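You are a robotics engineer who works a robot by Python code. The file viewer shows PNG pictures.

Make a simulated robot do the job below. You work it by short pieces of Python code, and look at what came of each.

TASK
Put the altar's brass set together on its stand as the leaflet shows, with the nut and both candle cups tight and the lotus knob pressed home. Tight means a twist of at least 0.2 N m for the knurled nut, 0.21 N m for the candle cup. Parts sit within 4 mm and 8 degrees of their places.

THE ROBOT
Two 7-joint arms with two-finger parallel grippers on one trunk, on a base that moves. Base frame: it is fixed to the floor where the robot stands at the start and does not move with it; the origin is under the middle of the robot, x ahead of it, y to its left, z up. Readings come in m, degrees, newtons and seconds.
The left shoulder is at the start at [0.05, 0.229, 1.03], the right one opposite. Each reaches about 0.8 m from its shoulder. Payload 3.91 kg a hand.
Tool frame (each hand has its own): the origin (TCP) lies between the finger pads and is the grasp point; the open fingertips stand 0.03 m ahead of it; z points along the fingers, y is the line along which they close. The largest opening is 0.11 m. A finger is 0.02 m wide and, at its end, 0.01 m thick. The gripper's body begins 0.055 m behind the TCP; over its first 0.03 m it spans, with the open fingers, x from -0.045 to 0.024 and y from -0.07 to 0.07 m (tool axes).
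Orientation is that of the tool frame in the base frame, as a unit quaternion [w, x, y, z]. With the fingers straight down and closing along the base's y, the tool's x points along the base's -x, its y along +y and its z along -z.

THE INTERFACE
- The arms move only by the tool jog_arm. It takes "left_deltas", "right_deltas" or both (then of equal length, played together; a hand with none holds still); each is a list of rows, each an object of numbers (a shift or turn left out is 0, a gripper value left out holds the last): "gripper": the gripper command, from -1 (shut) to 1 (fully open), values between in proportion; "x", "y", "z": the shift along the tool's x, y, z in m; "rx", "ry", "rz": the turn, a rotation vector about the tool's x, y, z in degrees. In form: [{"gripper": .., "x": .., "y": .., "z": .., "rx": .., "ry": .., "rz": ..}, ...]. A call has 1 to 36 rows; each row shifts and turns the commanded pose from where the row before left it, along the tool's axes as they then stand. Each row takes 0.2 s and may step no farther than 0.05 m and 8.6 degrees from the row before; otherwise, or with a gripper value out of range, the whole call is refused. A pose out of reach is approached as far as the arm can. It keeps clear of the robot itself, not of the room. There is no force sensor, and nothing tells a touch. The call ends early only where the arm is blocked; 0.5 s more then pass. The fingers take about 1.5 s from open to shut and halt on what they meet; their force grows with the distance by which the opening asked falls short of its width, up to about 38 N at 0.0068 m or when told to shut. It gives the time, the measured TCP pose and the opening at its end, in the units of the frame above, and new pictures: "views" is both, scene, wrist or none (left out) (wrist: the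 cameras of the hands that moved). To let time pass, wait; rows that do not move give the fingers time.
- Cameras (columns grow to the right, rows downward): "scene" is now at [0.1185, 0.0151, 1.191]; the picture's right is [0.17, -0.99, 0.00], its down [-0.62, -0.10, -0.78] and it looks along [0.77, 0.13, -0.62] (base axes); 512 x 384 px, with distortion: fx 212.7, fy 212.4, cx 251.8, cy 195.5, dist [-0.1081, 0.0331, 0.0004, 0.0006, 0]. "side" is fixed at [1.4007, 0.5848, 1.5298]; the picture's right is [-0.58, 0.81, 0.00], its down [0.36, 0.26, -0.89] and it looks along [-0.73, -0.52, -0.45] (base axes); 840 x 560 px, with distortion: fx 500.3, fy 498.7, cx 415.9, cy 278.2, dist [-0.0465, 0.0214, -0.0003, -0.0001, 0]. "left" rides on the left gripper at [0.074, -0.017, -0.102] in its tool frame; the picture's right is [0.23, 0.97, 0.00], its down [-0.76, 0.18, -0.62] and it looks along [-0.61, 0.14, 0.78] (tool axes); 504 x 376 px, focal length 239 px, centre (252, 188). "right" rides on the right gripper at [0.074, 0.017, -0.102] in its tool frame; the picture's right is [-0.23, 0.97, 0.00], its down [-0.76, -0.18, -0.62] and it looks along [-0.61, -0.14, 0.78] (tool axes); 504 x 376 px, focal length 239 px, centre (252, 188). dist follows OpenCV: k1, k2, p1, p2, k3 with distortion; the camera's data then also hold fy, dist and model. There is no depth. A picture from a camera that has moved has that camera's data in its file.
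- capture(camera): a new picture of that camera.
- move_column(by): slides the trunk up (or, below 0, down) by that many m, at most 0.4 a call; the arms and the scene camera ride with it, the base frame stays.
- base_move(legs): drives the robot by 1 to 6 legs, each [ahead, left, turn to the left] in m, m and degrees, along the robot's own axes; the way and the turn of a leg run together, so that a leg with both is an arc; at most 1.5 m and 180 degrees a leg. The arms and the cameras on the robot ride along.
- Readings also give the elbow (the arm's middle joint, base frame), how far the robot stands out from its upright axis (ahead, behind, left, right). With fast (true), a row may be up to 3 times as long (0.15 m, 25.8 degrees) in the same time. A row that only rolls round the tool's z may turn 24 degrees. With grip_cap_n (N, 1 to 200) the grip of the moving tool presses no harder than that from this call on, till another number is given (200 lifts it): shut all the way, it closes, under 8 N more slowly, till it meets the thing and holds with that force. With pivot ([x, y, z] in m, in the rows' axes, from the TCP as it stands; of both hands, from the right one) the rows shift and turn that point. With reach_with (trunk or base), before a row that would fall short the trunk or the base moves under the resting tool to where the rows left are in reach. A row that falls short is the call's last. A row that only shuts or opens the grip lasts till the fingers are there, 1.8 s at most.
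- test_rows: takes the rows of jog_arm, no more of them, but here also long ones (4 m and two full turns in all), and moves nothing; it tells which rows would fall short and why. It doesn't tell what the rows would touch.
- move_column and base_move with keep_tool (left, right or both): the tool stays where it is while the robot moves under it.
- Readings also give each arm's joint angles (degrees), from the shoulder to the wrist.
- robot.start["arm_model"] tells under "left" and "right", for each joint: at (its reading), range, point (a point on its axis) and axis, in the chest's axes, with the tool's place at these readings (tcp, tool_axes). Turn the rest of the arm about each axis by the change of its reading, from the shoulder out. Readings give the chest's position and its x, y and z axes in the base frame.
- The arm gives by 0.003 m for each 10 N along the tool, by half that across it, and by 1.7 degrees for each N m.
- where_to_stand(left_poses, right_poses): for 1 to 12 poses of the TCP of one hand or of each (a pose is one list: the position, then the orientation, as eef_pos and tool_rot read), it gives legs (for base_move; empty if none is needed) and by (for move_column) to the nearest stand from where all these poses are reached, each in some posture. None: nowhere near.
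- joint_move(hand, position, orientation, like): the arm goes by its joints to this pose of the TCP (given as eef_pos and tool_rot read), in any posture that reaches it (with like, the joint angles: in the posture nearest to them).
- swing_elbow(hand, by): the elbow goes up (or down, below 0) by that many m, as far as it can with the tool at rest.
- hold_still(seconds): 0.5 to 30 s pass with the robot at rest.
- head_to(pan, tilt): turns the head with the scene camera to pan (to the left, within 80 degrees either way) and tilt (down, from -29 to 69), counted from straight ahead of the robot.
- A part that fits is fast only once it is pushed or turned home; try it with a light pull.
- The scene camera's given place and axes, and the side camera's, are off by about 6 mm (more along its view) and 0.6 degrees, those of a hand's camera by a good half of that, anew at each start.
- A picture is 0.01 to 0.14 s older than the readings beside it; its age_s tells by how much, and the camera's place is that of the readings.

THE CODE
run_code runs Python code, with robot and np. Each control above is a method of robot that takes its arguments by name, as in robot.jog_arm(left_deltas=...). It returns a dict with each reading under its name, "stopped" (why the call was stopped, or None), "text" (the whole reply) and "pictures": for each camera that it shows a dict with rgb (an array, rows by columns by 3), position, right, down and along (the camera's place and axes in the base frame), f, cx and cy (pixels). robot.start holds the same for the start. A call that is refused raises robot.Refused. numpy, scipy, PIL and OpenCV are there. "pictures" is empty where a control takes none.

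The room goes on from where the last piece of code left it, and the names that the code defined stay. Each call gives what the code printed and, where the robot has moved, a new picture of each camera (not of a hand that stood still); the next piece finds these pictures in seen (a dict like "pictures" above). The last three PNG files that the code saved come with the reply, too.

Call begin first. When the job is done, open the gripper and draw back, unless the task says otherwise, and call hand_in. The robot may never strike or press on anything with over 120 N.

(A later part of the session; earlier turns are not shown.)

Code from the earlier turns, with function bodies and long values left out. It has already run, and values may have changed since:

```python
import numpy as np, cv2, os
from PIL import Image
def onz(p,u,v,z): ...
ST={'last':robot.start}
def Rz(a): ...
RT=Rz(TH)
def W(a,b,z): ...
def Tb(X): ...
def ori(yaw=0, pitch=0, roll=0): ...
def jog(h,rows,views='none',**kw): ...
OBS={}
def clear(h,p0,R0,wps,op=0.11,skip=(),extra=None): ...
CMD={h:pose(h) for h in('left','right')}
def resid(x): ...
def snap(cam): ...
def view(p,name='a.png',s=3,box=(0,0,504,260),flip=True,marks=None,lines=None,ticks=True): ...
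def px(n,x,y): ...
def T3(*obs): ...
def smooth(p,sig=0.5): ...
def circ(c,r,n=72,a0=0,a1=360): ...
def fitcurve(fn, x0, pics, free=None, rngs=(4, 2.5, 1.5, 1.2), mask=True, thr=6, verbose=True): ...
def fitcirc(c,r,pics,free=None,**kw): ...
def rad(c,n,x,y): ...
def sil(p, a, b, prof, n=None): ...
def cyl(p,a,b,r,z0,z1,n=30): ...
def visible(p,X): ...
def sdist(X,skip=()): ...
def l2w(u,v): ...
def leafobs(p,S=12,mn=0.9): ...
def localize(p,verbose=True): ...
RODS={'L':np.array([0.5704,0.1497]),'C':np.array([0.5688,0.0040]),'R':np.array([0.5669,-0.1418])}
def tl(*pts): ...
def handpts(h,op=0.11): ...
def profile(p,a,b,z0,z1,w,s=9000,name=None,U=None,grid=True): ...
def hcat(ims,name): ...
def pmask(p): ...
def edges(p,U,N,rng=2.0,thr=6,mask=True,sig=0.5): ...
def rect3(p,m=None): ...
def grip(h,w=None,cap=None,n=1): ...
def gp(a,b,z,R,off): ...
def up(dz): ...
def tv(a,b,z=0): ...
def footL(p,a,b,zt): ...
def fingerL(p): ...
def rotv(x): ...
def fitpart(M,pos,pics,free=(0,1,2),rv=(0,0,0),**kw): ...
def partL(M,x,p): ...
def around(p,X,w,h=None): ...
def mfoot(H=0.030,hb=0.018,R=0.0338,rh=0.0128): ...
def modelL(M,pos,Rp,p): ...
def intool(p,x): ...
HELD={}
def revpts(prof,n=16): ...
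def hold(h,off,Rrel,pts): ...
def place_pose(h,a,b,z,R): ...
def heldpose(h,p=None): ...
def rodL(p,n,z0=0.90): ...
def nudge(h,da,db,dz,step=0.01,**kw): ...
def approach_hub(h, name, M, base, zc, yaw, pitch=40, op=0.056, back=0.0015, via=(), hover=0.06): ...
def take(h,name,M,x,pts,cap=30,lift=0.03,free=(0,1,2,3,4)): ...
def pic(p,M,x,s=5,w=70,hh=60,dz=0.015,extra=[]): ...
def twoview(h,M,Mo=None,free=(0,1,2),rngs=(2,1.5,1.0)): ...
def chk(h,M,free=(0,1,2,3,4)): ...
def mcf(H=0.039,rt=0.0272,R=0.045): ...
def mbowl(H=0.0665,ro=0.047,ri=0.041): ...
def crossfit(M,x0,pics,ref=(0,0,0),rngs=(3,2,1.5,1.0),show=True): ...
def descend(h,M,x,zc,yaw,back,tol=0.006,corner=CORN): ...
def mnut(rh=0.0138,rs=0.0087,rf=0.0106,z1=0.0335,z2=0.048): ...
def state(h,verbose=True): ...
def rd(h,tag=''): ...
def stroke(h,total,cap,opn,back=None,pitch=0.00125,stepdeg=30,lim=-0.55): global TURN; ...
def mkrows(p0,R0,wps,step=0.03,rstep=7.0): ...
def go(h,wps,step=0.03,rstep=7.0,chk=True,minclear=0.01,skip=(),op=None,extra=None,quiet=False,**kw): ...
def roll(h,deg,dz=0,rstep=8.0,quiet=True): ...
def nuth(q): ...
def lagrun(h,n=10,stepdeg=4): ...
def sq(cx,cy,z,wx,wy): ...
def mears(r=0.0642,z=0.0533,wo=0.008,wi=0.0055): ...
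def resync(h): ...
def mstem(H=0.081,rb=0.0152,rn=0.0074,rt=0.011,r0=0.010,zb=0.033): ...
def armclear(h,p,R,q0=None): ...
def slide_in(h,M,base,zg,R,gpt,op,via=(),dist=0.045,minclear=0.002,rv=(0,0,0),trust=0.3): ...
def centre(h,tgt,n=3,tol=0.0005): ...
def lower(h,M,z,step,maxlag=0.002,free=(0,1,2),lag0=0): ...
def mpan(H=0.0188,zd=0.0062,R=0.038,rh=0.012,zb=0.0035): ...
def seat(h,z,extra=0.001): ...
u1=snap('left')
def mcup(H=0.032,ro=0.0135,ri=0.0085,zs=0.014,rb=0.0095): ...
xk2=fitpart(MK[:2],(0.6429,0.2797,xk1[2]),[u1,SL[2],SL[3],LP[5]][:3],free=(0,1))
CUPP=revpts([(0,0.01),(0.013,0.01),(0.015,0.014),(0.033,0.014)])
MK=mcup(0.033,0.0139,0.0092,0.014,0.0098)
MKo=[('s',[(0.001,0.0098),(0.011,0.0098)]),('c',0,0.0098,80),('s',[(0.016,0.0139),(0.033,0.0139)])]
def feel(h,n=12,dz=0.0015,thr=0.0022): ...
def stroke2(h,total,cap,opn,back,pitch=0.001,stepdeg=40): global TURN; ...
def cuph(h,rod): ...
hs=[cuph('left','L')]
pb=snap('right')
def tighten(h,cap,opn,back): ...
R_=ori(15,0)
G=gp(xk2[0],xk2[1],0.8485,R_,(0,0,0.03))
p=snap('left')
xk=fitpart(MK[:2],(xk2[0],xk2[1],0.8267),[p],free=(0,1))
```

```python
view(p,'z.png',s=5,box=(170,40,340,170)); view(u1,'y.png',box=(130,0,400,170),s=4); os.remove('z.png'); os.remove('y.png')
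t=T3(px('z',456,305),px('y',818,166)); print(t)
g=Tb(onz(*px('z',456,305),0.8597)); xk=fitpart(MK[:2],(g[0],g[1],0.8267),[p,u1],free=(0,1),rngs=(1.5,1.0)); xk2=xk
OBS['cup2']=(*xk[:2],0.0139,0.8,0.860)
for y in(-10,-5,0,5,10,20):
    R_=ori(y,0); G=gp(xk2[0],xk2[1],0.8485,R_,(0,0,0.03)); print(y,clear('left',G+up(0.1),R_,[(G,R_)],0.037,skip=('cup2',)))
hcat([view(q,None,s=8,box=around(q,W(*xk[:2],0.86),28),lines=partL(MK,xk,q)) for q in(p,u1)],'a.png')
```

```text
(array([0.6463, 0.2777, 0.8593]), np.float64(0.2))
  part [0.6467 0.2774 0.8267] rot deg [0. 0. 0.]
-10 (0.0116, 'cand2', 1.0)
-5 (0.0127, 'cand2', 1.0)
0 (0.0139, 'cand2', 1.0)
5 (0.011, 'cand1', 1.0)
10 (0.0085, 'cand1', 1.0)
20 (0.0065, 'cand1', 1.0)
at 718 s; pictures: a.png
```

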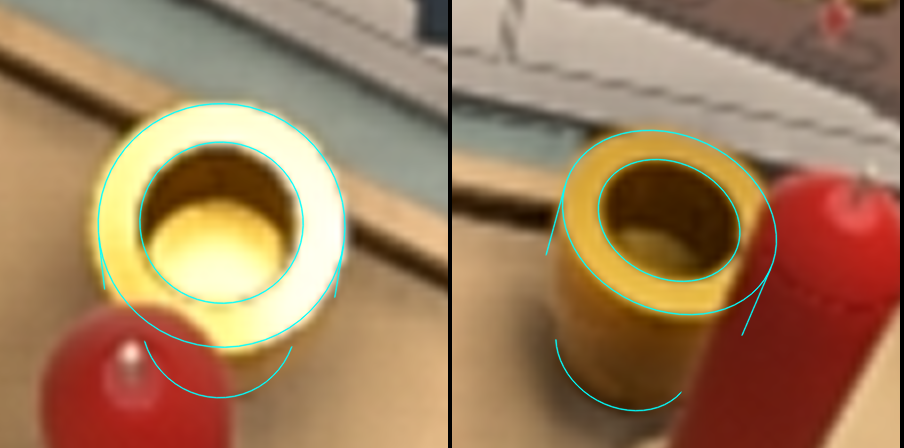

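```python
R0=ori(0,0); G=gp(0.6465-0.0008,0.2777+0.0007,0.847,R0,(0,0,0.03))
go('left',[(G+up(0.09),R0),(G+up(0.018),R0,0.012)],minclear=0.004)
p,x0=state('left',False)[0],None
print('tcp true',Tb(p['T'][0]),p.get('loc')); d=np.array([0.6465,0.2777])-Tb(p['T'][0])[:2]; assert np.abs(d).max()<0.003
nudge('left',d[0],d[1],-0.018,step=0.005)
x0=np.array([0.6465,0.2777,0.8267])
grip('left',None,cap=20); OBS.pop('cup2'); assert 0.026<ST['last']['left_opening']<0.0285
nudge('left',0,0,0.10,step=0.01)
p=snap('left'); localize(p); g=Tb(p['T'][0])-up(0.0503); y=fitpart(MK[:2],g,[p]); o=intool(p,y)[0]; print(o)
hold('left',o,R0.T@RT,CUPP)
go('left',[(place_pose('left',0.50,0.28,0.96,R0),R0),(place_pose('left',0.45,0.15,0.93,R0),R0),(place_pose('left',0.45,0.004,0.90,R0),R0),(place_pose('left',0.45,0.004,0.860,R0),R0,0.008)],extra=HELD['left']['ex'],minclear=0.004)
p,x=feel('left',n=8,thr=0.0012)
hcat([pic(p,MK,x,6,55,50,0.015)],'a.png')
```

```text
left at [0.647  0.2765 0.8943] err [ 1.3 -1.9 -0.7] [-0.1  0.1  0.2] q [  89   17 -112   26  110  -80    8] op 0.0371 (0.0062, 'cup2', 2.0)
tcp true [0.6476 0.2771 0.8957] 12
left at [0.6437 0.2809 0.8769] err [-0.9  1.8 -0.1] [-0.1  0.1  0.2] q [  88   18 -111   27  109  -78    8] op 0.0371 
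left opening 0.0273
left at [0.645  0.2779 0.9784] err [ 0.4 -1.1  1.4] [-0.1  0.2  0.2] q [  98   19 -110   30  109  -88   10] op 0.0273 
  loc 229 n 55 d mm [ 0.76 -0.99 -0.61] deg [-0.01 -0.1  -0.05] sd [0.15 0.08 0.15] res 0.05 true-cmd [ 1.16 -2.1   0.8 ]
  part [0.647  0.277  0.9274] rot deg [0. 0. 0.]
[-0.0014  0.0001  0.0504]
left at [0.4506 0.0028 0.9113] err [ 1.9 -1.1  0.9] [-0.1  0.1  0.2] q [ 102   11 -112   90  103  -71   74] op 0.0273 (0.006, 'stand', 4.0)
  feel [(858.7, -0.7), (857.2, -0.7), (855.4, -1.0), (853.6, -1.3), (852.7, -0.7), (852.7, 0.8), (852.7, 2.3)] xy [0.45   0.0033] rot lag [0.01 0.1  0.21]
at 733 s; pictures: scene, left, side, a.png
```

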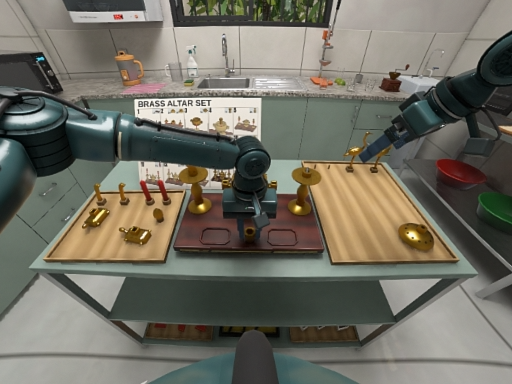

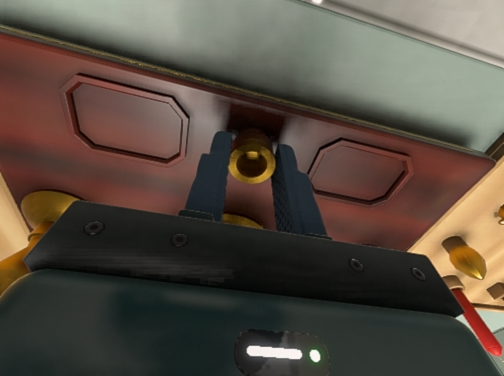

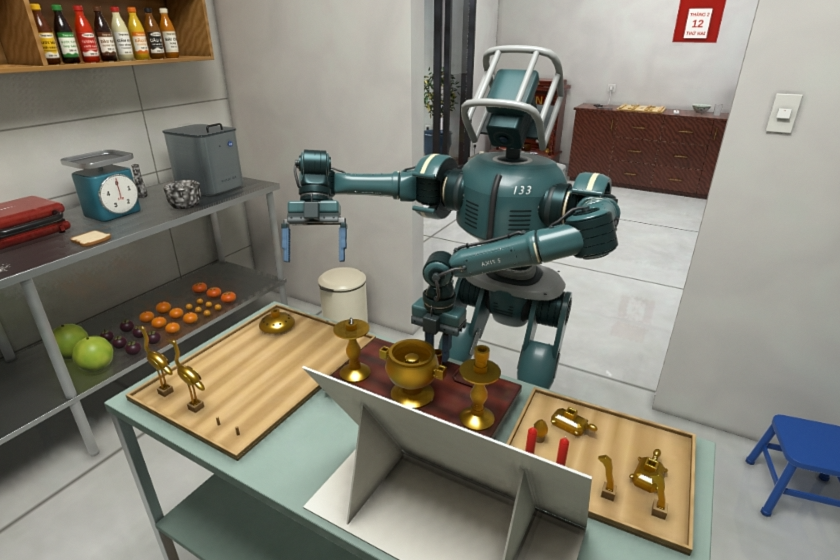

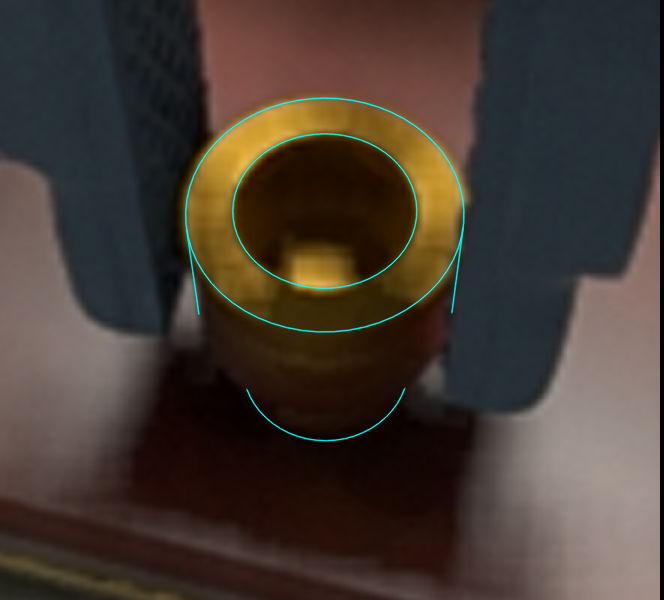

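```python
nudge('left',0,0,0.002,quiet=True); grip('left',0.045)
p=snap('left'); y=fitpart(MK[:2],x[:3],[p]); OBS['cup2']=(y[0],y[1],0.0139,0.8,0.887)
go('left',[(CMD['left'][0]+up(0.05),R0,0.012),(W(0.43,0.10,1.05),R0),(W(0.47,0.30,1.12),ori(-50,35))],minclear=0.003,quiet=True)
CMD['left']=(CMD['left'][0]+tv(0.001,-0.001,0.0004),CMD['left'][1])
p0,x0=approach_hub('right','cup2',MK[:3],(y[0],y[1],0.8537),0.018,0,pitch=0,op=0.044,back=0.01,via=[(W(0.44,-0.12,1.05),ori(0,5))])
p2,x2=take('right','cup2',MK[:2],x0,CUPP,cap=20,free=(0,1,2))
R3=ori(30,0)
go('right',[(place_pose('right',0.45,-0.05,1.02,R0),R0),(place_pose('right',*RODS['R'],1.03,R3),R3),(place_pose('right',*RODS['R'],1.008,R3),R3,0.01)],extra=HELD['right']['ex'],minclear=0.005)
grip('left',0.11); go('left',[(W(0.50,0.12,1.11),ori(-70,48)),(W(0.55,0.06,1.09),ori(-72,48))])
pa,pb,x=twoview('right',MK[:3],MKo[:2])
print(intool(pa,x)[0])
hcat([pic(pa,MK,x,6,55,50,0.01,rodL(pa,'R')),pic(pb,MKo,x,10,32,30,0.005,rodL(pb,'R'))],'a.png')
```

```text
left opening 0.0452
  part [0.4501 0.0027 0.8547] rot deg [0. 0. 0.]
right opening 0.0436
right at [0.4485 0.0029 0.9104] err [-1.6  0.3  0.7] [ 0.   0.1 -0.1] q [ 82  13 -87  88  83 -91  75] op 0.0436 (0.008, 'cup2', 3.0)
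  part [0.4498 0.0023 0.8544] rot deg [0. 0. 0.]
  seen [ 1.3 -0.6 -8. ] prior [-0.  0. -8.]
right at [0.4489 0.0013 0.9033] err [-1.9 -0.8  1.6] [ 0.   0.1 -0.1] q [ 82  13 -88  88  82 -90  75] op 0.0436 (0.0073, 'cup2', 1.0)
  part [0.4505 0.0018 0.855 ] rot deg [0. 0. 0.]
  corner rel base [-11.6  -0.6  18.3]
right opening 0.0271
right at [0.4492 0.0015 0.9336] err [-1.7 -0.5  1.9] [ 0.   0.1 -0.1] q [ 84  14 -85  89  84 -93  75] op 0.0271 
  part [0.451  0.0013 0.885 ] rot deg [0. 0. 0.]
  off [-0.002  -0.0002  0.0486]
right at [ 0.5637 -0.1424  1.0568] err [-1.4  0.2  0.2] [ 0.  -0.   0.2] q [ 100   23  -86   65   95 -101   13] op 0.0271 (0.012, 'rodR', 3.0)
left opening 0.1098
left at [0.5505 0.0594 1.0893] err [ 0.5 -0.6 -0.7] [ 0.1  0.4 -0.1] q [102  39 -92  88 120 -52 -29] op 0.1098 (0.065, 'cupL', 1.2)
  loc 242 no leaflet 5
  loc 243 n 56 d mm [1.61 0.39 0.49] deg [ 0.05 -0.07  0.08] sd [0.14 0.22 0.18] res 0.04 true-cmd [ 2.08 -0.22 -0.21]
  held [ 0.5655 -0.1415  1.0086] [ 0.12  0.01 30.22]
  2view [ 0.5664 -0.1414  1.0074] [ 0.12  0.01 30.22]
[-0.0028 -0.0005  0.0498]
at 755 s; pictures: scene, right, left, side, a.png
```

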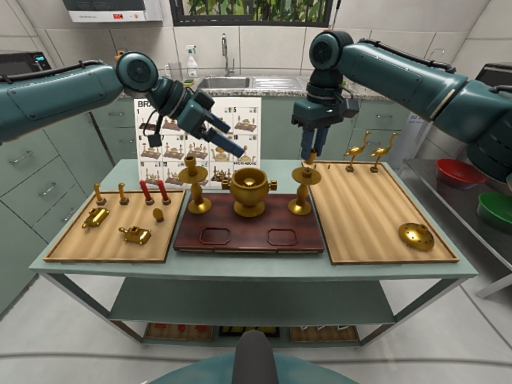

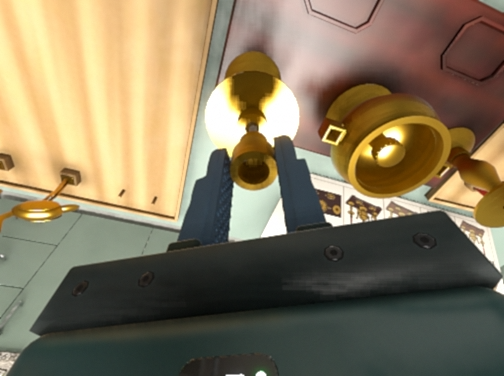

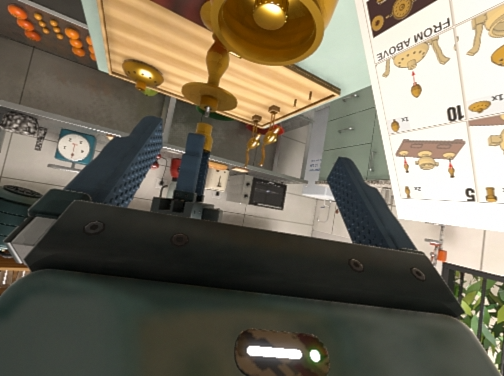

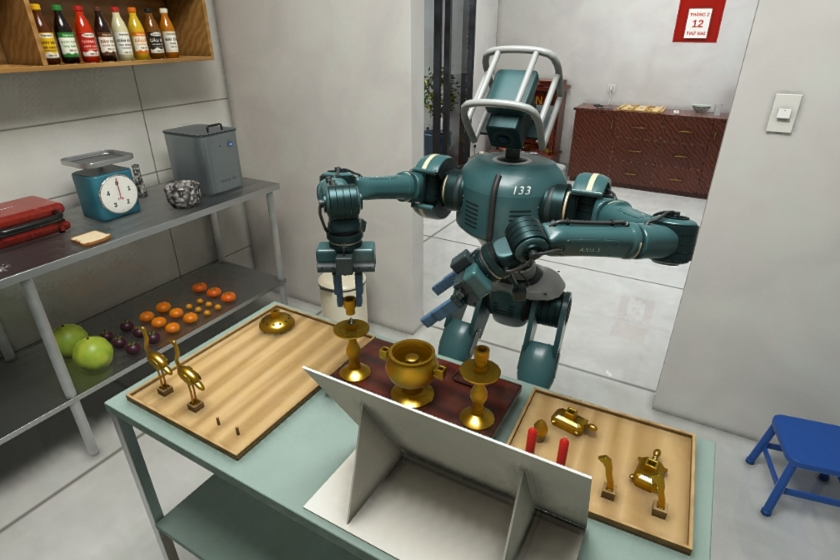

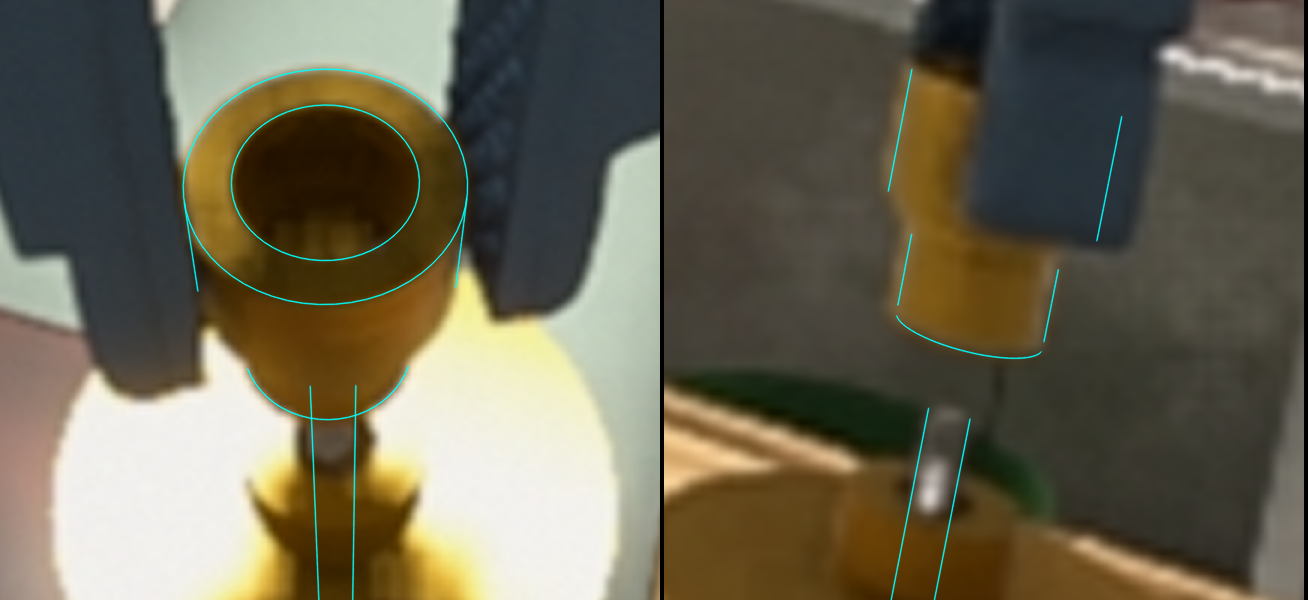

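```python
HELD['right']['off']=np.array([-0.0026,-0.0003,0.0494])
nudge('right',0,-0.0003,-0.009,quiet=True)
pb=snap('left'); localize(pb,False); y=fitpart(MKo[:2],(0.5667,-0.1417,0.9985),[pb],free=(0,2),rngs=(1.5,1.0))
pa=snap('right'); print(heldpose('right',pa))
assert abs(y[0]-RODS['R'][0])<0.0012
p,x=feel('right',n=12,thr=0.0028)
pb=snap('left'); localize(pb,False); y=fitpart(MKo[:2],(0.5667,-0.1417,x[2]),[pb],free=(0,2),rngs=(2,1.0))
hcat([pic(pb,MKo,y,10,32,25,0.005,rodL(pb,'R'))],'a.png')
```

```text
part [ 0.5675 -0.1417  0.9981] rot deg [0. 0. 0.]
[ 0.567  -0.1408  0.9985  0.0022  0.0002  0.5274]
  feel [(996.5, -0.5), (996.0, 0.5), (993.9, -0.1), (991.9, -0.6), (990.3, -0.7), (989.4, -0.1), (988.4, 0.4), (987.9, 1.4), (987.9, 2.9)] xy [ 0.5663 -0.1412] rot lag [0.12 0.   0.22]
  part [ 0.5671 -0.1417  0.9873] rot deg [0. 0. 0.]
at 760 s; pictures: scene, right, side, a.png
```

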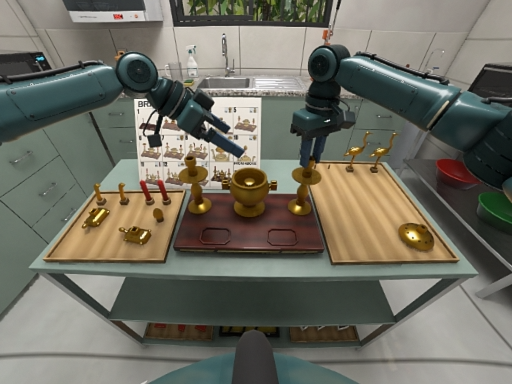

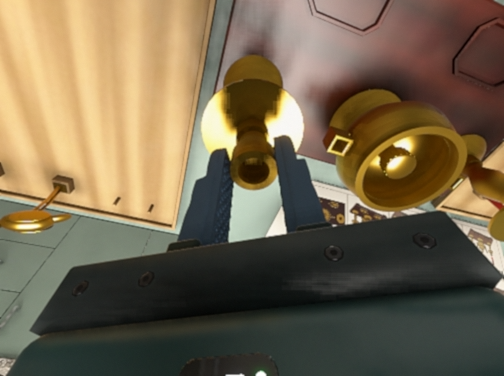

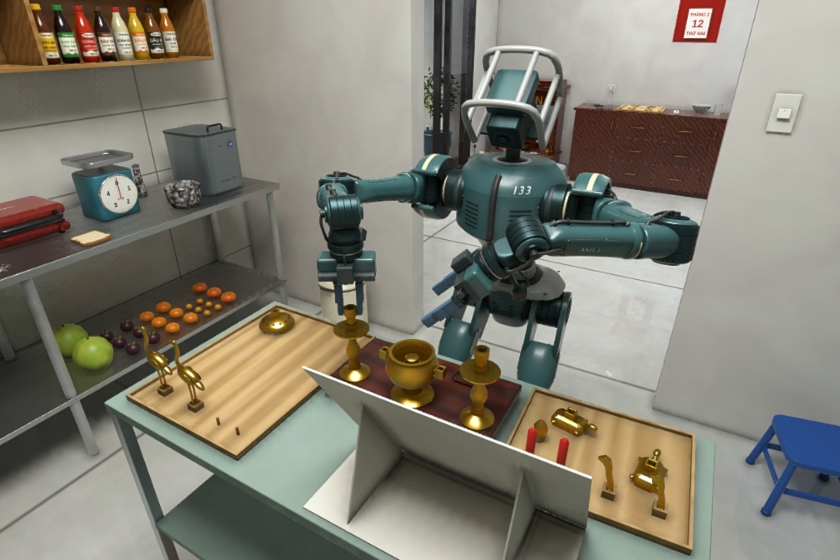

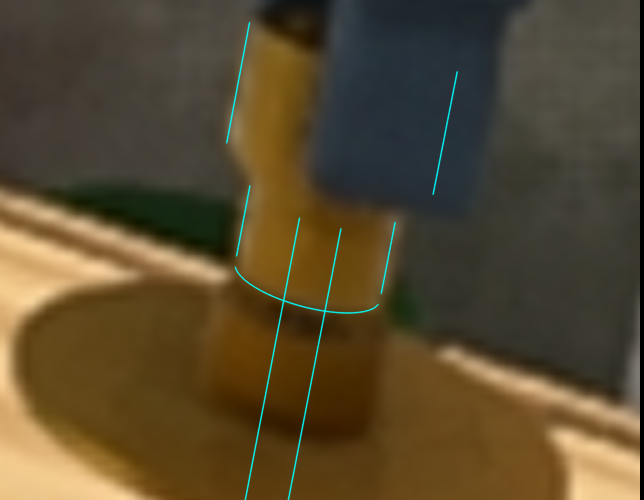

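```python
nudge('left',0,0.015,0.0)
h='right'
p,x,lag,dr=state(h)
off=HELD[h]['off'].copy(); P0,R0=CMD[h]; C=P0+R0@off
wps=[]
for i in range(1,15):
    R=R0@Rz(7.5*i); wps.append((C-R@off+up(-0.001*7.5*i/360),R))
go(h,wps,minclear=None,rstep=8)
TURN=105
p,x,lag,dr=state(h)
cuph('left','R')
q=snap('left'); localize(q)
pic(q,MK,[*RODS['R'],0.9875],s=6,w=60,hh=50)
Image.fromarray(pic(q,MK,[*RODS['R'],0.9875],s=6,w=60,hh=50)).save('a.png')
```

```text
left at [0.5498 0.0755 1.0885] err [-0.1  0.5 -1.5] [-0.   0.2  0. ] q [102  41 -92  88 121 -53 -31] op 0.1098 
  held [ 0.5663 -0.1412  0.9879] lag [-1.2  0.6  3.2] rot lag [0.12 0.   0.22] loc None
right at [ 0.5661 -0.1399  1.037 ] err [-1.  -0.6  3.2] [0.2 0.1 0.2] q [ 98  23 -87  66  95 -99 119] op 0.0271 
  held [ 0.5664 -0.1423  0.9876] lag [-1.  -0.6  3.2] rot lag [0.24 0.08 0.2 ] loc None
     cup [ 0.5665 -0.1488  0.9853] pan [ 0.5659 -0.1468  0.9585] diff 0.0268
  loc 260 n 69 d mm [1.36 0.09 1.12] deg [ 0.07 -0.06  0.1 ] sd [0.12 0.2  0.16] res 0.05 true-cmd [ 0.86  0.64 -0.1 ]
at 764 s; pictures: scene, right, left, side, a.png
```

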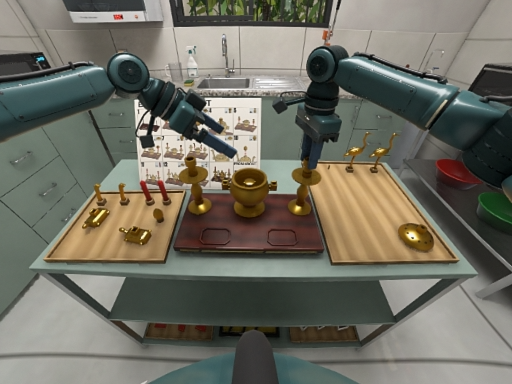

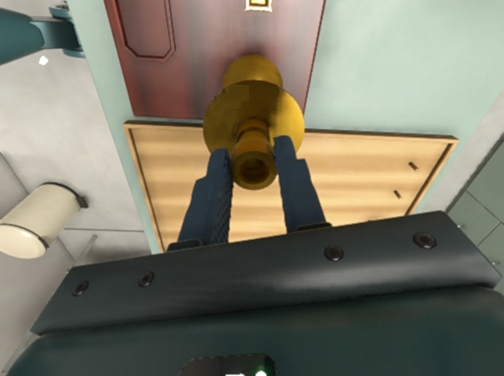

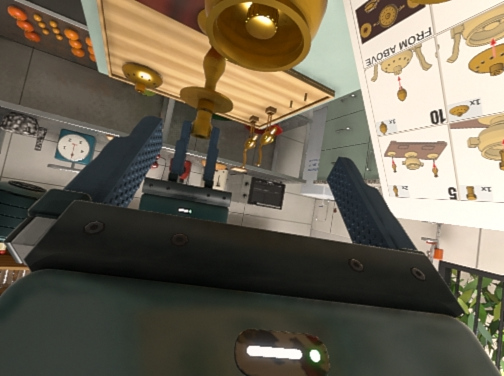

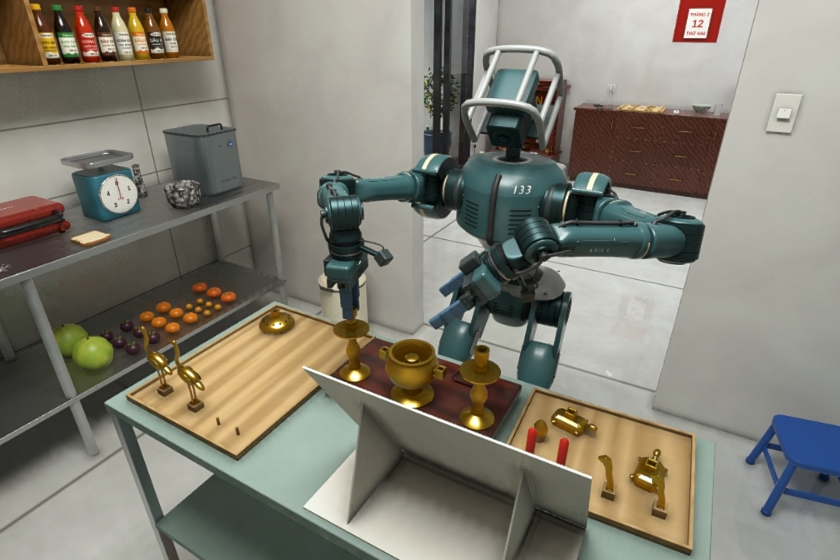

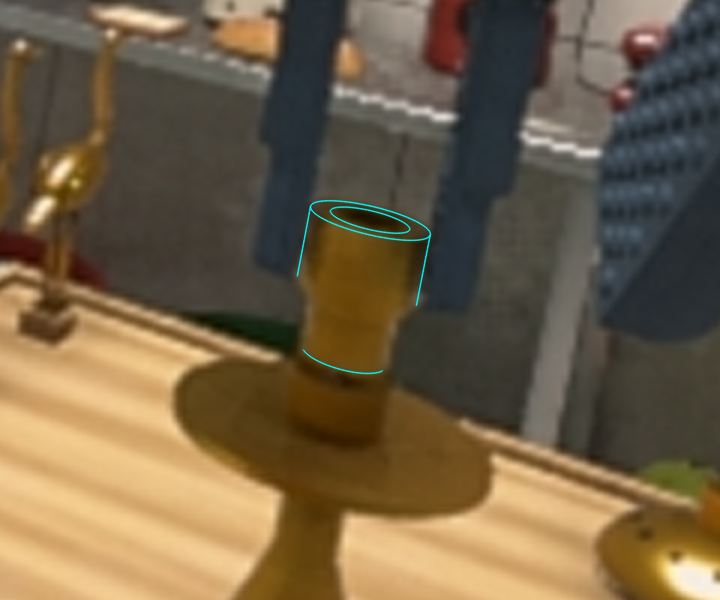

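```python
h='right'
print(Tb(CMD[h][0]))
nudge(h,0,0,0.002,step=0.002)
grip(h,0.04)
c=Tb(CMD[h][0]); 
nudge(h,0.5678-c[0],-0.1421-c[1],1.036-c[2],step=0.002)
cuph(h,'R')
L=[]
for i in range(6):
    roll(h,-40,rstep=20); 
    p=snap(h); localize(p,False)
    xk=fitcurve(lambda x,p:modelL(MK[:2],x[:3],np.eye(3),p),[*RODS['R'],0.9872],[p],rngs=(3,2,1.0),verbose=False)
    print(np.round(ST['last']['right_joint angles']), p.get('loc'), 'cup in tool', np.round(p['T'][1].T@(W(*xk[:3])-p['T'][0])*1000,1), 'cup',xk, 'true-cmd',np.round(RT.T@(p['T'][0]-p['cmd'][0])*1000,1))
Image.fromarray(pic(p,MK,xk,s=5,w=80,hh=60)).save('a.png')
```

```text
[ 0.5672 -0.1393  1.0338]
right at [ 0.5662 -0.1399  1.037 ] err [-0.9 -0.6  1.2] [0.2 0.2 0.2] q [ 98  23 -87  66  95 -99 119] op 0.0271 
right opening 0.0404
right at [ 0.5687 -0.1405  1.0356] err [ 0.9  1.6 -0.4] [0.2 0.1 0.2] q [ 98  23 -87  66  94 -99 118] op 0.0404 
     cup [ 0.5668 -0.1421  0.9854] pan [ 0.5668 -0.1419  0.9607] diff 0.0248
[ 98.  23. -86.  66.  94. -99.  78.] 19 cup in tool [ 0.1 -2.  49.9] cup [ 0.5682 -0.1421  0.9864] true-cmd [1.7 1.6 0.4]
[  98.   23.  -86.   66.   94. -100.   38.] 48 cup in tool [ 1.2 -1.  50. ] cup [ 0.5675 -0.1417  0.9869] true-cmd [0.9 1.4 0.9]
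[  96.   23.  -84.   66.   92. -100.   -2.] None cup in tool [ 0.4  0.6 49.5] cup [ 0.567  -0.1416  0.9859] true-cmd [ 0.   0.2 -0.6]
[  95.   23.  -82.   66.   91. -101.  -42.] None cup in tool [-0.2  1.3 48.7] cup [ 0.5664 -0.1414  0.9865] true-cmd [ 0.1  0.3 -0.8]
[  96.   23.  -83.   66.   92. -101.  -82.] 103 cup in tool [-2.   1.1 49.5] cup [ 0.5667 -0.1413  0.9876] true-cmd [ 0.8 -0.3  1.1]
[  95.   22.  -81.   66.   90. -102. -122.] 16 cup in tool [-2.3  1.  49. ] cup [ 0.5665 -0.1414  0.9868] true-cmd [ 1.2  0.9 -0.3]
at 771 s; pictures: scene, right, side, a.png
```

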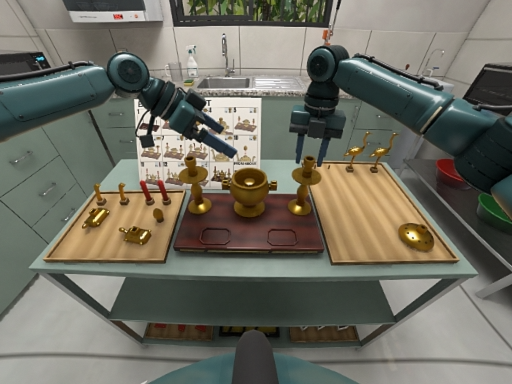

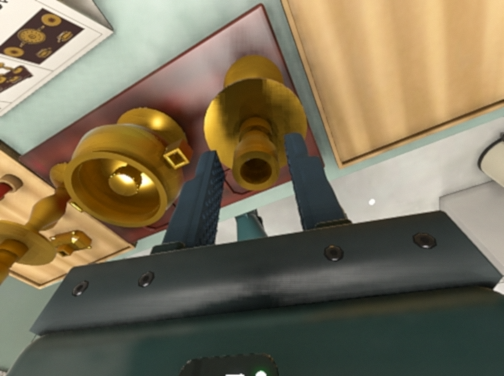

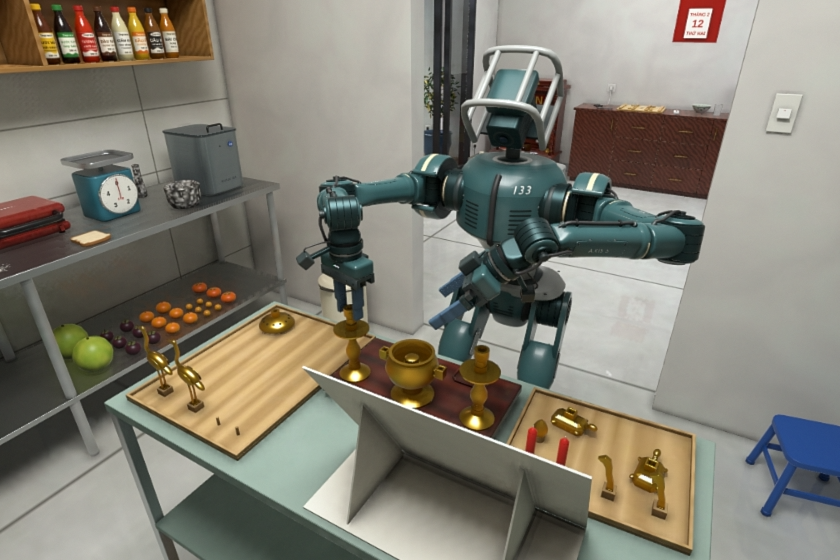

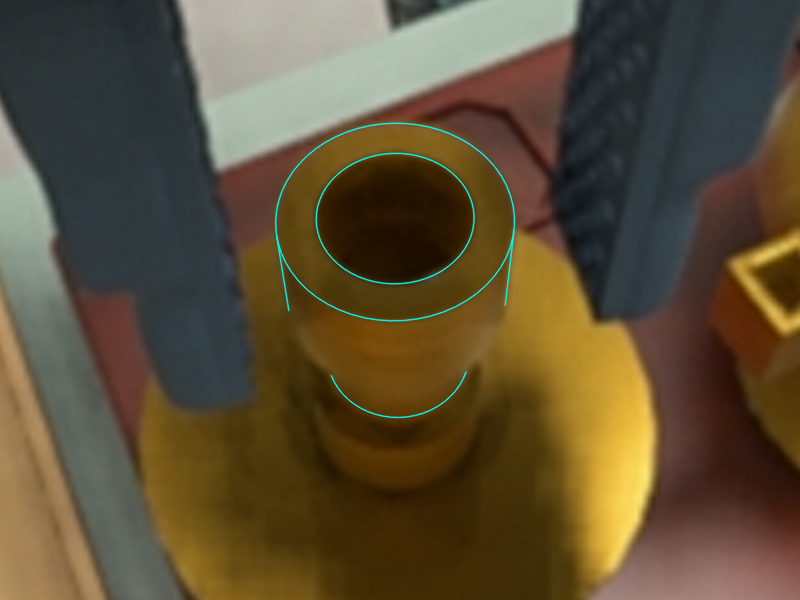

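```python
h='right'
c=Tb(CMD[h][0]); nudge(h,0.5664-c[0],-0.1419-c[1],0,step=0.002)
jog(h,[{'gripper':-1.0},{}],grip_cap_n=16); print(ST['last']['right_opening'])
nudge(h,0,0,-0.001,step=0.001)
stroke2(h,240,16,0.04,0); cuph(h,'R')
stroke2(h,240,16,0.04,240); cuph(h,'R')
stroke2(h,240,16,0.04,240); cuph(h,'R')
q=snap('left'); localize(q); Image.fromarray(pic(q,MK,[*RODS['R'],0.9875],s=6,w=60,hh=50)).save('a.png')
```

```text
right at [ 0.5673 -0.1397  1.0348] err [ 0.9  2.2 -1.2] [0.1 0.1 0.1] q [  95   23  -81   66   90 -102 -121] op 0.0404 
0.0269
right at [ 0.5661 -0.1415  1.0348] err [-0.3  0.4 -0.2] [0.1 0.1 0.1] q [  96   23  -83   66   92 -101 -121] op 0.0268 
  TURN 345 lags [ 0.07 -0.06 -0.04  0.03 -0.11 -0.05] mean -0.03 lag mm [ 0.1 -0.2  0.7] j [  96   23  -84   67   92 -100  119]
     cup [ 0.5663 -0.1433  0.986 ] pan [ 0.5665 -0.1432  0.9621] diff 0.0238
  TURN 585 lags [ 0.17 -0.06 -0.04  0.03 -0.25  0.05] mean -0.02 lag mm [-0.2  0.3  1.4] j [  86   22  -69   68   78 -107  119]
     cup [ 0.5658 -0.1425  0.9861] pan [ 0.566  -0.1424  0.963 ] diff 0.0231
  TURN 825 lags [ 0.07 -0.06  0.06 -0.19  0.11  0.21] mean 0.03 lag mm [-0.4  0.1 -0.3] j [  86   22  -70   68   79 -106  119]
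     cup [ 0.5656 -0.1425  0.9839] pan [ 0.5659 -0.1427  0.961 ] diff 0.0229
  loc 271 n 69 d mm [-0.25  0.93 -1.25] deg [ 0.02 -0.04  0.01] sd [0.12 0.17 0.16] res 0.06 true-cmd [ 1.17 -0.24 -0.47]
at 809 s; pictures: scene, right, side, a.png
```

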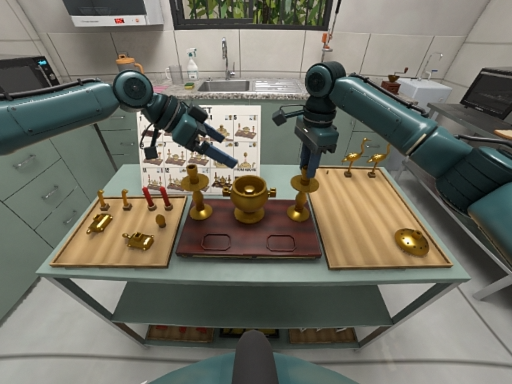

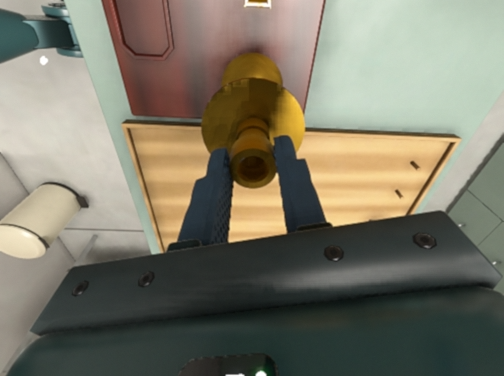

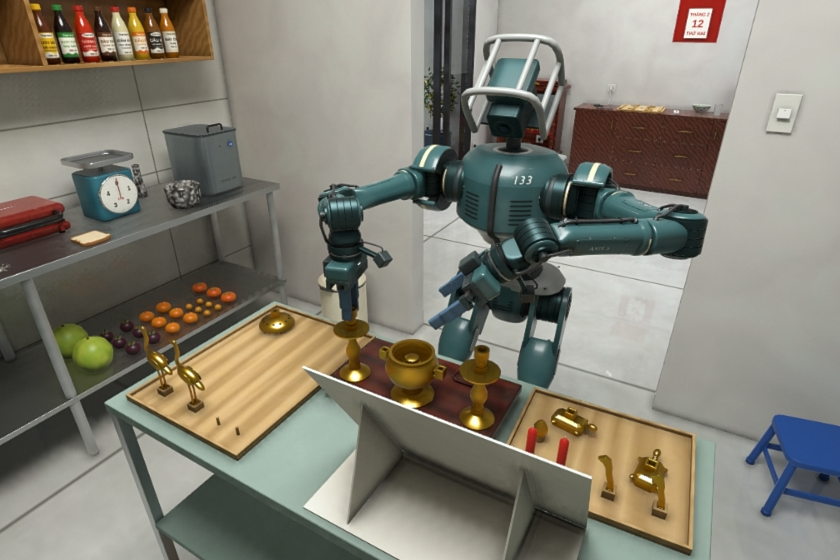

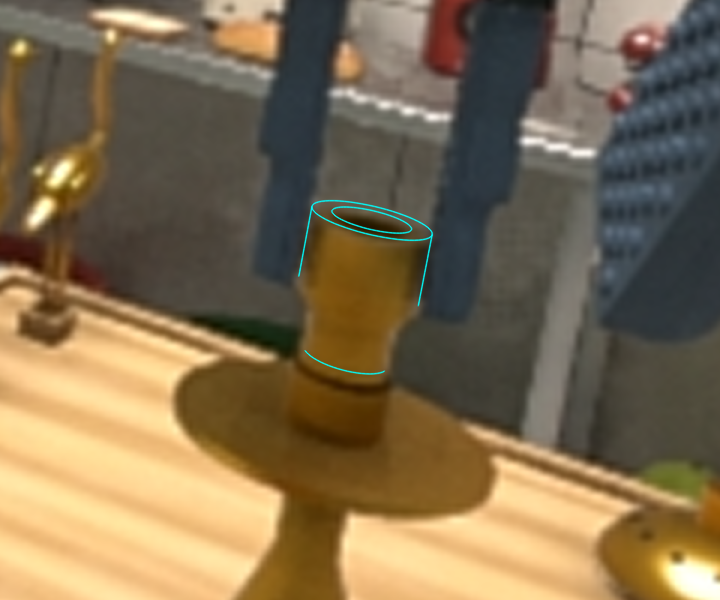

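```python
h='right'
for i in range(3):
    stroke2(h,240,16,0.04,240); cuph(h,'R')
q=snap('left'); localize(q); Image.fromarray(pic(q,MK,[*RODS['R'],0.983],s=6,w=60,hh=50)).save('a.png')
print(ST['last']['chest'] if 'chest' in ST['last'] else [k for k in ST['last']])
```

```text
TURN 1065 lags [-0.04 -0.22 -0.04  0.26 -0.11  0.05] mean -0.02 lag mm [-0.2  0.7 -0.8] j [  82   20  -63   68   73 -110  118]
     cup [ 0.566  -0.1424  0.9826] pan [ 0.566  -0.1423  0.961 ] diff 0.0216
  TURN 1305 lags [ 0.07  0.1  -0.04  0.15 -0.11  0.21] mean 0.06 lag mm [-0.6  2.3 -0.3] j [  82   21  -63   68   74 -109  118]
     cup [ 0.5656 -0.1411  0.9831] pan [ 0.5659 -0.1411  0.9617] diff 0.0215
  TURN 1545 lags [ 0.07  0.18  0.06 -0.31 -0.22 -0.2 ] mean -0.07 lag mm [-0.9  0.1  0. ] j [  85   22  -69   68   78 -106  118]
     cup [ 0.5653 -0.143   0.9823] pan [ 0.5653 -0.1431  0.9612] diff 0.0211
  loc 275 n 69 d mm [ 0.01  0.91 -1.04] deg [-0.01 -0.02 -0.  ] sd [0.12 0.17 0.15] res 0.04 true-cmd [ 1.56  0.02 -0.06]
['stopped', 'text', 't', 'left_eef_pos', 'left_tool_rot', 'left_opening', 'left_joint angles', 'left_elbow', 'right_eef_pos', 'right_tool_rot', 'right_opening', 'right_joint angles', 'right_elbow', "right joints allow a turn about the tool's z of", 'trunk travel left (down, up)', 'robot x, y, heading', 'stands out', 'chest position', 'chest axes', 'head pan, tilt', 'pictures']
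at 849 s; pictures: scene, side, a.png
```

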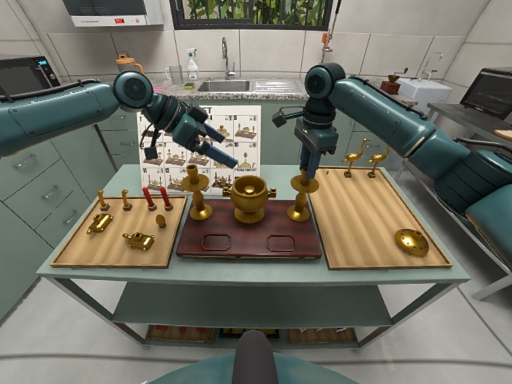

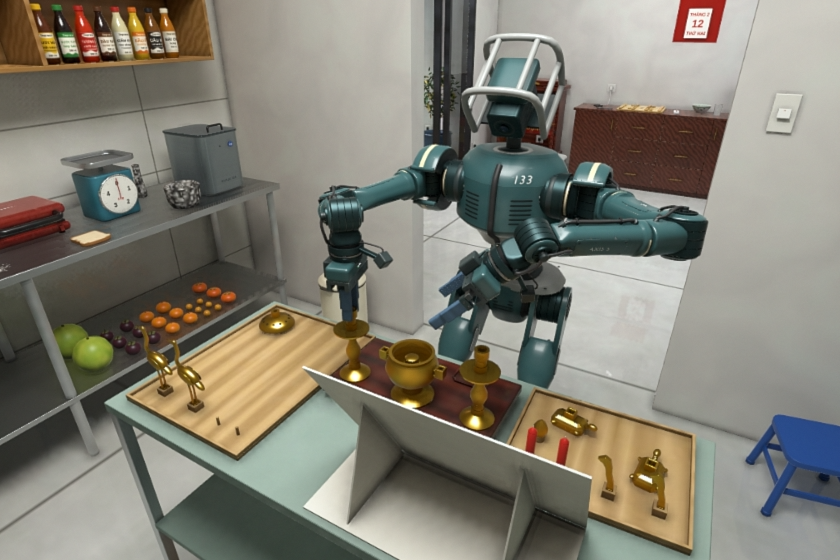

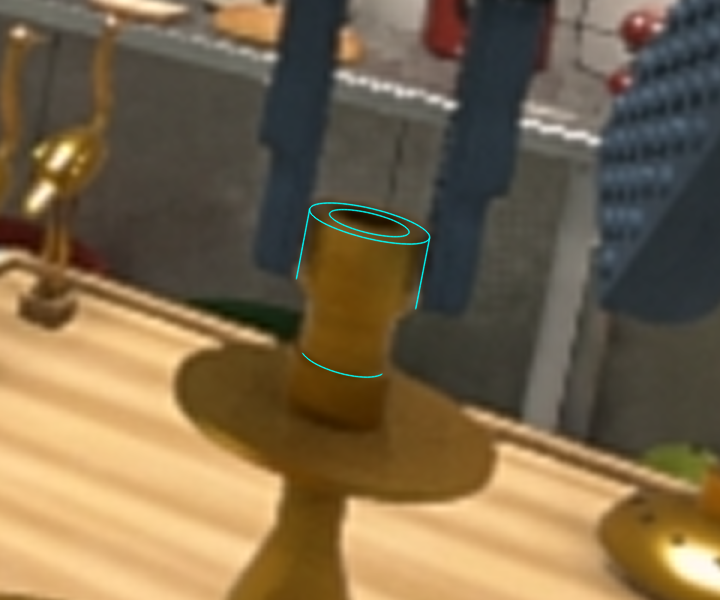

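```python
h='right'
tighten(h,24,0.04,130); print(ST['last']['right_joint angles'])
tighten(h,28,0.04,44); cuph(h,'R')
```

```text
right opening 0.0398
  lag [ 0.17  0.01  0.22 -0.44 -0.16 -0.21 -0.04  0.1  -0.17  0.15] mean -0.06 op [39.8 39.8 39.8 39.8 39.8 39.8 39.8 39.8 39.8 39.8]
right opening 0.0272
  lag [-0.71 -0.14 -0.5  -0.55 -0.05 -0.07 -0.51 -0.84 -0.86 -1.02] mean -0.50 op [27.2 27.5 27.  27.  26.7 25.9 25.6 25.6 25.6 25.6]
24 N: torque est 0.26 N m
right opening 0.0397
[82.8, 21.0, -64.7, 68.2, 74.6, -108.1, 32.3]
right opening 0.0397
  lag [ 0.06 -0.25 -0.14 -0.18 -0.16  0.04  0.21 -0.03  0.08 -0.21] mean -0.07 op [39.7 39.7 39.7 39.7 39.7 39.7 39.7 39.7 39.7 39.7]
right opening 0.0263
  lag [-0.5  -0.91 -0.76 -0.29 -0.78 -0.43 -0.51 -0.26 -0.28 -0.21] mean -0.49 op [26.5 27.  27.4 27.4 27.5 27.5 27.2 26.9 26.5 25.6]
28 N: torque est 0.25 N m
right opening 0.0406
     cup [ 0.5668 -0.1416  0.9831] pan [ 0.566  -0.1422  0.964 ] diff 0.0190
at 885 s; pictures: scene, right, side
```

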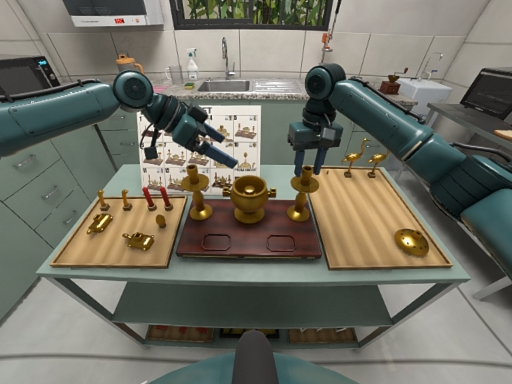

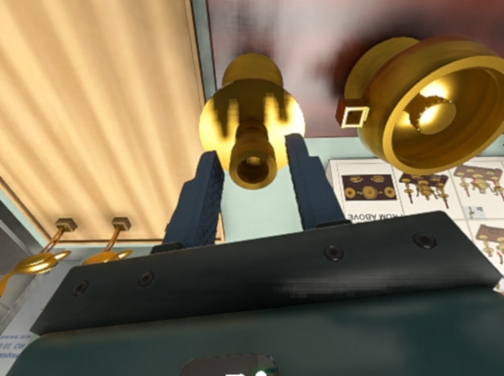

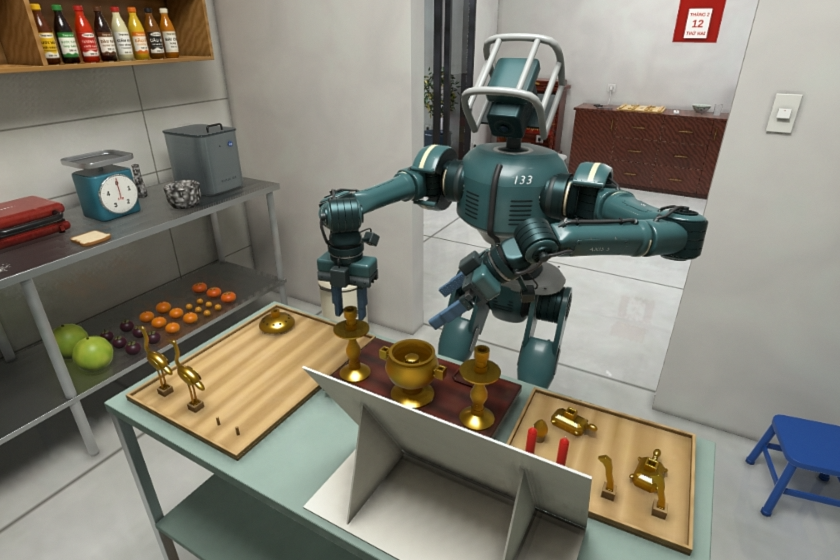

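```python
h='right'
roll(h,-64,rstep=20); roll(h,4); base=lagrun(h,15); roll(h,-64); roll(h,4)
grip(h,None,cap=32); l=lagrun(h,15); print('torque est',(base-l)/1.7); grip(h,0.04)
cuph(h,'R')
```

```text
lag [-0.09  0.08 -0.36 -0.2  -0.24  0.17 -0.04 -0.14  0.07  0.06  0.04  0.1  -0.26 -0.03  0.04] mean -0.05 op [40.6 40.6 40.6 40.6 40.6 40.6 40.6 40.6 40.6 40.6 40.6 40.6 40.6 40.6 40.6]
right opening 0.0271
  lag [-0.66 -0.24 -0.36 -0.35 -1.17 -1.12 -1.02 -0.91 -1.06 -1.03 -0.9  -0.98 -0.95 -1.2  -1.13] mean -0.89 op [26.9 26.5 26.4 25.6 25.6 25.6 25.6 25.4 25.4 25.4 25.4 25.4 25.4 25.4 25.4]
torque est 0.49152304150506937
right opening 0.0405
     cup [ 0.5664 -0.1421  0.9828] pan [ 0.5658 -0.1426  0.9629] diff 0.0199
at 909 s; pictures: scene, side
```

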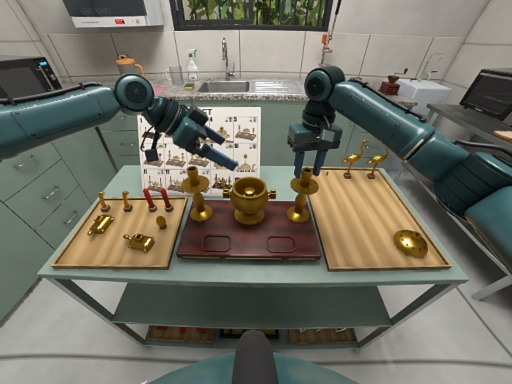

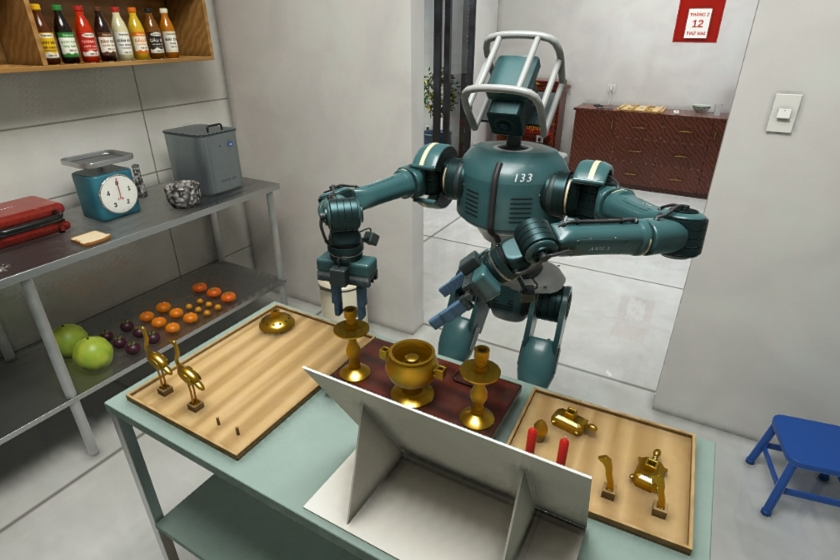

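```python
OBS['cupR']=(*RODS['R'],0.014,0.98,1.017)
h='right'
nudge(h,0,0,0.04,step=0.01)
grip(h,0.11)
print(Tb(CMD[h][0]), ST['last']['chest position'], ST['last']['trunk travel left (down, up)'])
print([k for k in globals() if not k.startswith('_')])
```

```text
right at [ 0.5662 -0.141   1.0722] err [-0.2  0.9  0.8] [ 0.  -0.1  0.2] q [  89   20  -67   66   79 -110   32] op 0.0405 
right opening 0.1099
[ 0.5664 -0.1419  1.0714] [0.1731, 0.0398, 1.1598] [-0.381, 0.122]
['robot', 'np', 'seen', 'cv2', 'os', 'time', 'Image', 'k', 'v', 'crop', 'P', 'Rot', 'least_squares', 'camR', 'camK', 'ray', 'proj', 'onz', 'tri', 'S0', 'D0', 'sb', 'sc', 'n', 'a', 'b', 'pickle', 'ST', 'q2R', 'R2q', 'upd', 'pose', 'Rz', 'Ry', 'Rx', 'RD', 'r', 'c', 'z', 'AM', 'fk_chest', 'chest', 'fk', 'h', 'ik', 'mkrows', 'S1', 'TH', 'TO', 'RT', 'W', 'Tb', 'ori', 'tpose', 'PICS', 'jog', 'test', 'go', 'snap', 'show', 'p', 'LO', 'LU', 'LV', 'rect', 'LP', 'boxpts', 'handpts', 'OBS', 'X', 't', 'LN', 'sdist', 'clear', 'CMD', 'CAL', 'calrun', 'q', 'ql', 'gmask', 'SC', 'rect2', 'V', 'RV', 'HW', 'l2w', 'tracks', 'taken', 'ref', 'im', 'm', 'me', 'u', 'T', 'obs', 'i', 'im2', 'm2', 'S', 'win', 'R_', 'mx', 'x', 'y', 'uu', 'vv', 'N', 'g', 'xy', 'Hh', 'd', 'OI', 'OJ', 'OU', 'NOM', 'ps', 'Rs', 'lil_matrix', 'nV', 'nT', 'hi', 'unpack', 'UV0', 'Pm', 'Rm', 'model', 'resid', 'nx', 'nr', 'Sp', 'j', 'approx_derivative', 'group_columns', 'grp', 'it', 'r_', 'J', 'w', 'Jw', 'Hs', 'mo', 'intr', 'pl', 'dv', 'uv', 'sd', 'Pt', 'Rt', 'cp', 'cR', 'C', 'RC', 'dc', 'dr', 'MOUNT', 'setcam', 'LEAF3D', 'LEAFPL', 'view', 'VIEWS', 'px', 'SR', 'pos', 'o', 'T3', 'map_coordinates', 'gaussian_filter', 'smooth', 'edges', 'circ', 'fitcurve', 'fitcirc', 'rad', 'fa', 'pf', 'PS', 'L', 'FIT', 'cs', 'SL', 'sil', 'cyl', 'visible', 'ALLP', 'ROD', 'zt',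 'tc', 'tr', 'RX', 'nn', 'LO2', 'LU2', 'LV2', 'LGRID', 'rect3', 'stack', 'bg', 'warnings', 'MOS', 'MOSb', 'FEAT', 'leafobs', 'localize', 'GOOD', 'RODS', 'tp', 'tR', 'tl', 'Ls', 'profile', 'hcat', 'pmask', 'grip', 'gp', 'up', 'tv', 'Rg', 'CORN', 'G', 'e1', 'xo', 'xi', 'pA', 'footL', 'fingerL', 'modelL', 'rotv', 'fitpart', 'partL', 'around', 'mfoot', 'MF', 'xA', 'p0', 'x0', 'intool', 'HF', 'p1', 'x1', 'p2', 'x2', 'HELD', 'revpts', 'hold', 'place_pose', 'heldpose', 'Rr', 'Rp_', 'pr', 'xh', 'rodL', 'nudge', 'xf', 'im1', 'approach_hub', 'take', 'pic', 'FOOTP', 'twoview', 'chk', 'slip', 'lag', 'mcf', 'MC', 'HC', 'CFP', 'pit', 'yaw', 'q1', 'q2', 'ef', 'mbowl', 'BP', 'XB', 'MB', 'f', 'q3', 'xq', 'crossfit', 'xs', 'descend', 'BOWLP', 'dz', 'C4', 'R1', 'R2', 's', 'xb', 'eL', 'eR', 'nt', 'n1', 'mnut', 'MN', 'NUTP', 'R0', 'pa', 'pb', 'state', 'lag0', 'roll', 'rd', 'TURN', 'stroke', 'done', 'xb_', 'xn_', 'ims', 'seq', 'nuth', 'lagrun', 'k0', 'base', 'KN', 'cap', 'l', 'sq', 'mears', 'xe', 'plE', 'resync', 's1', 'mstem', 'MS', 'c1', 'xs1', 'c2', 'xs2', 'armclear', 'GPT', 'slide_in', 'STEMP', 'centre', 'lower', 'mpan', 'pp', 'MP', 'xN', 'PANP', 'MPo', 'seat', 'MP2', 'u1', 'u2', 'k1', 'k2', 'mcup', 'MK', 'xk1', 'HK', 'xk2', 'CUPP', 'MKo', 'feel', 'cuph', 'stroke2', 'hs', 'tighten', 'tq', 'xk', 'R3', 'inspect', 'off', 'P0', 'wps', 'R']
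at 911 s; pictures: scene, right, side
```

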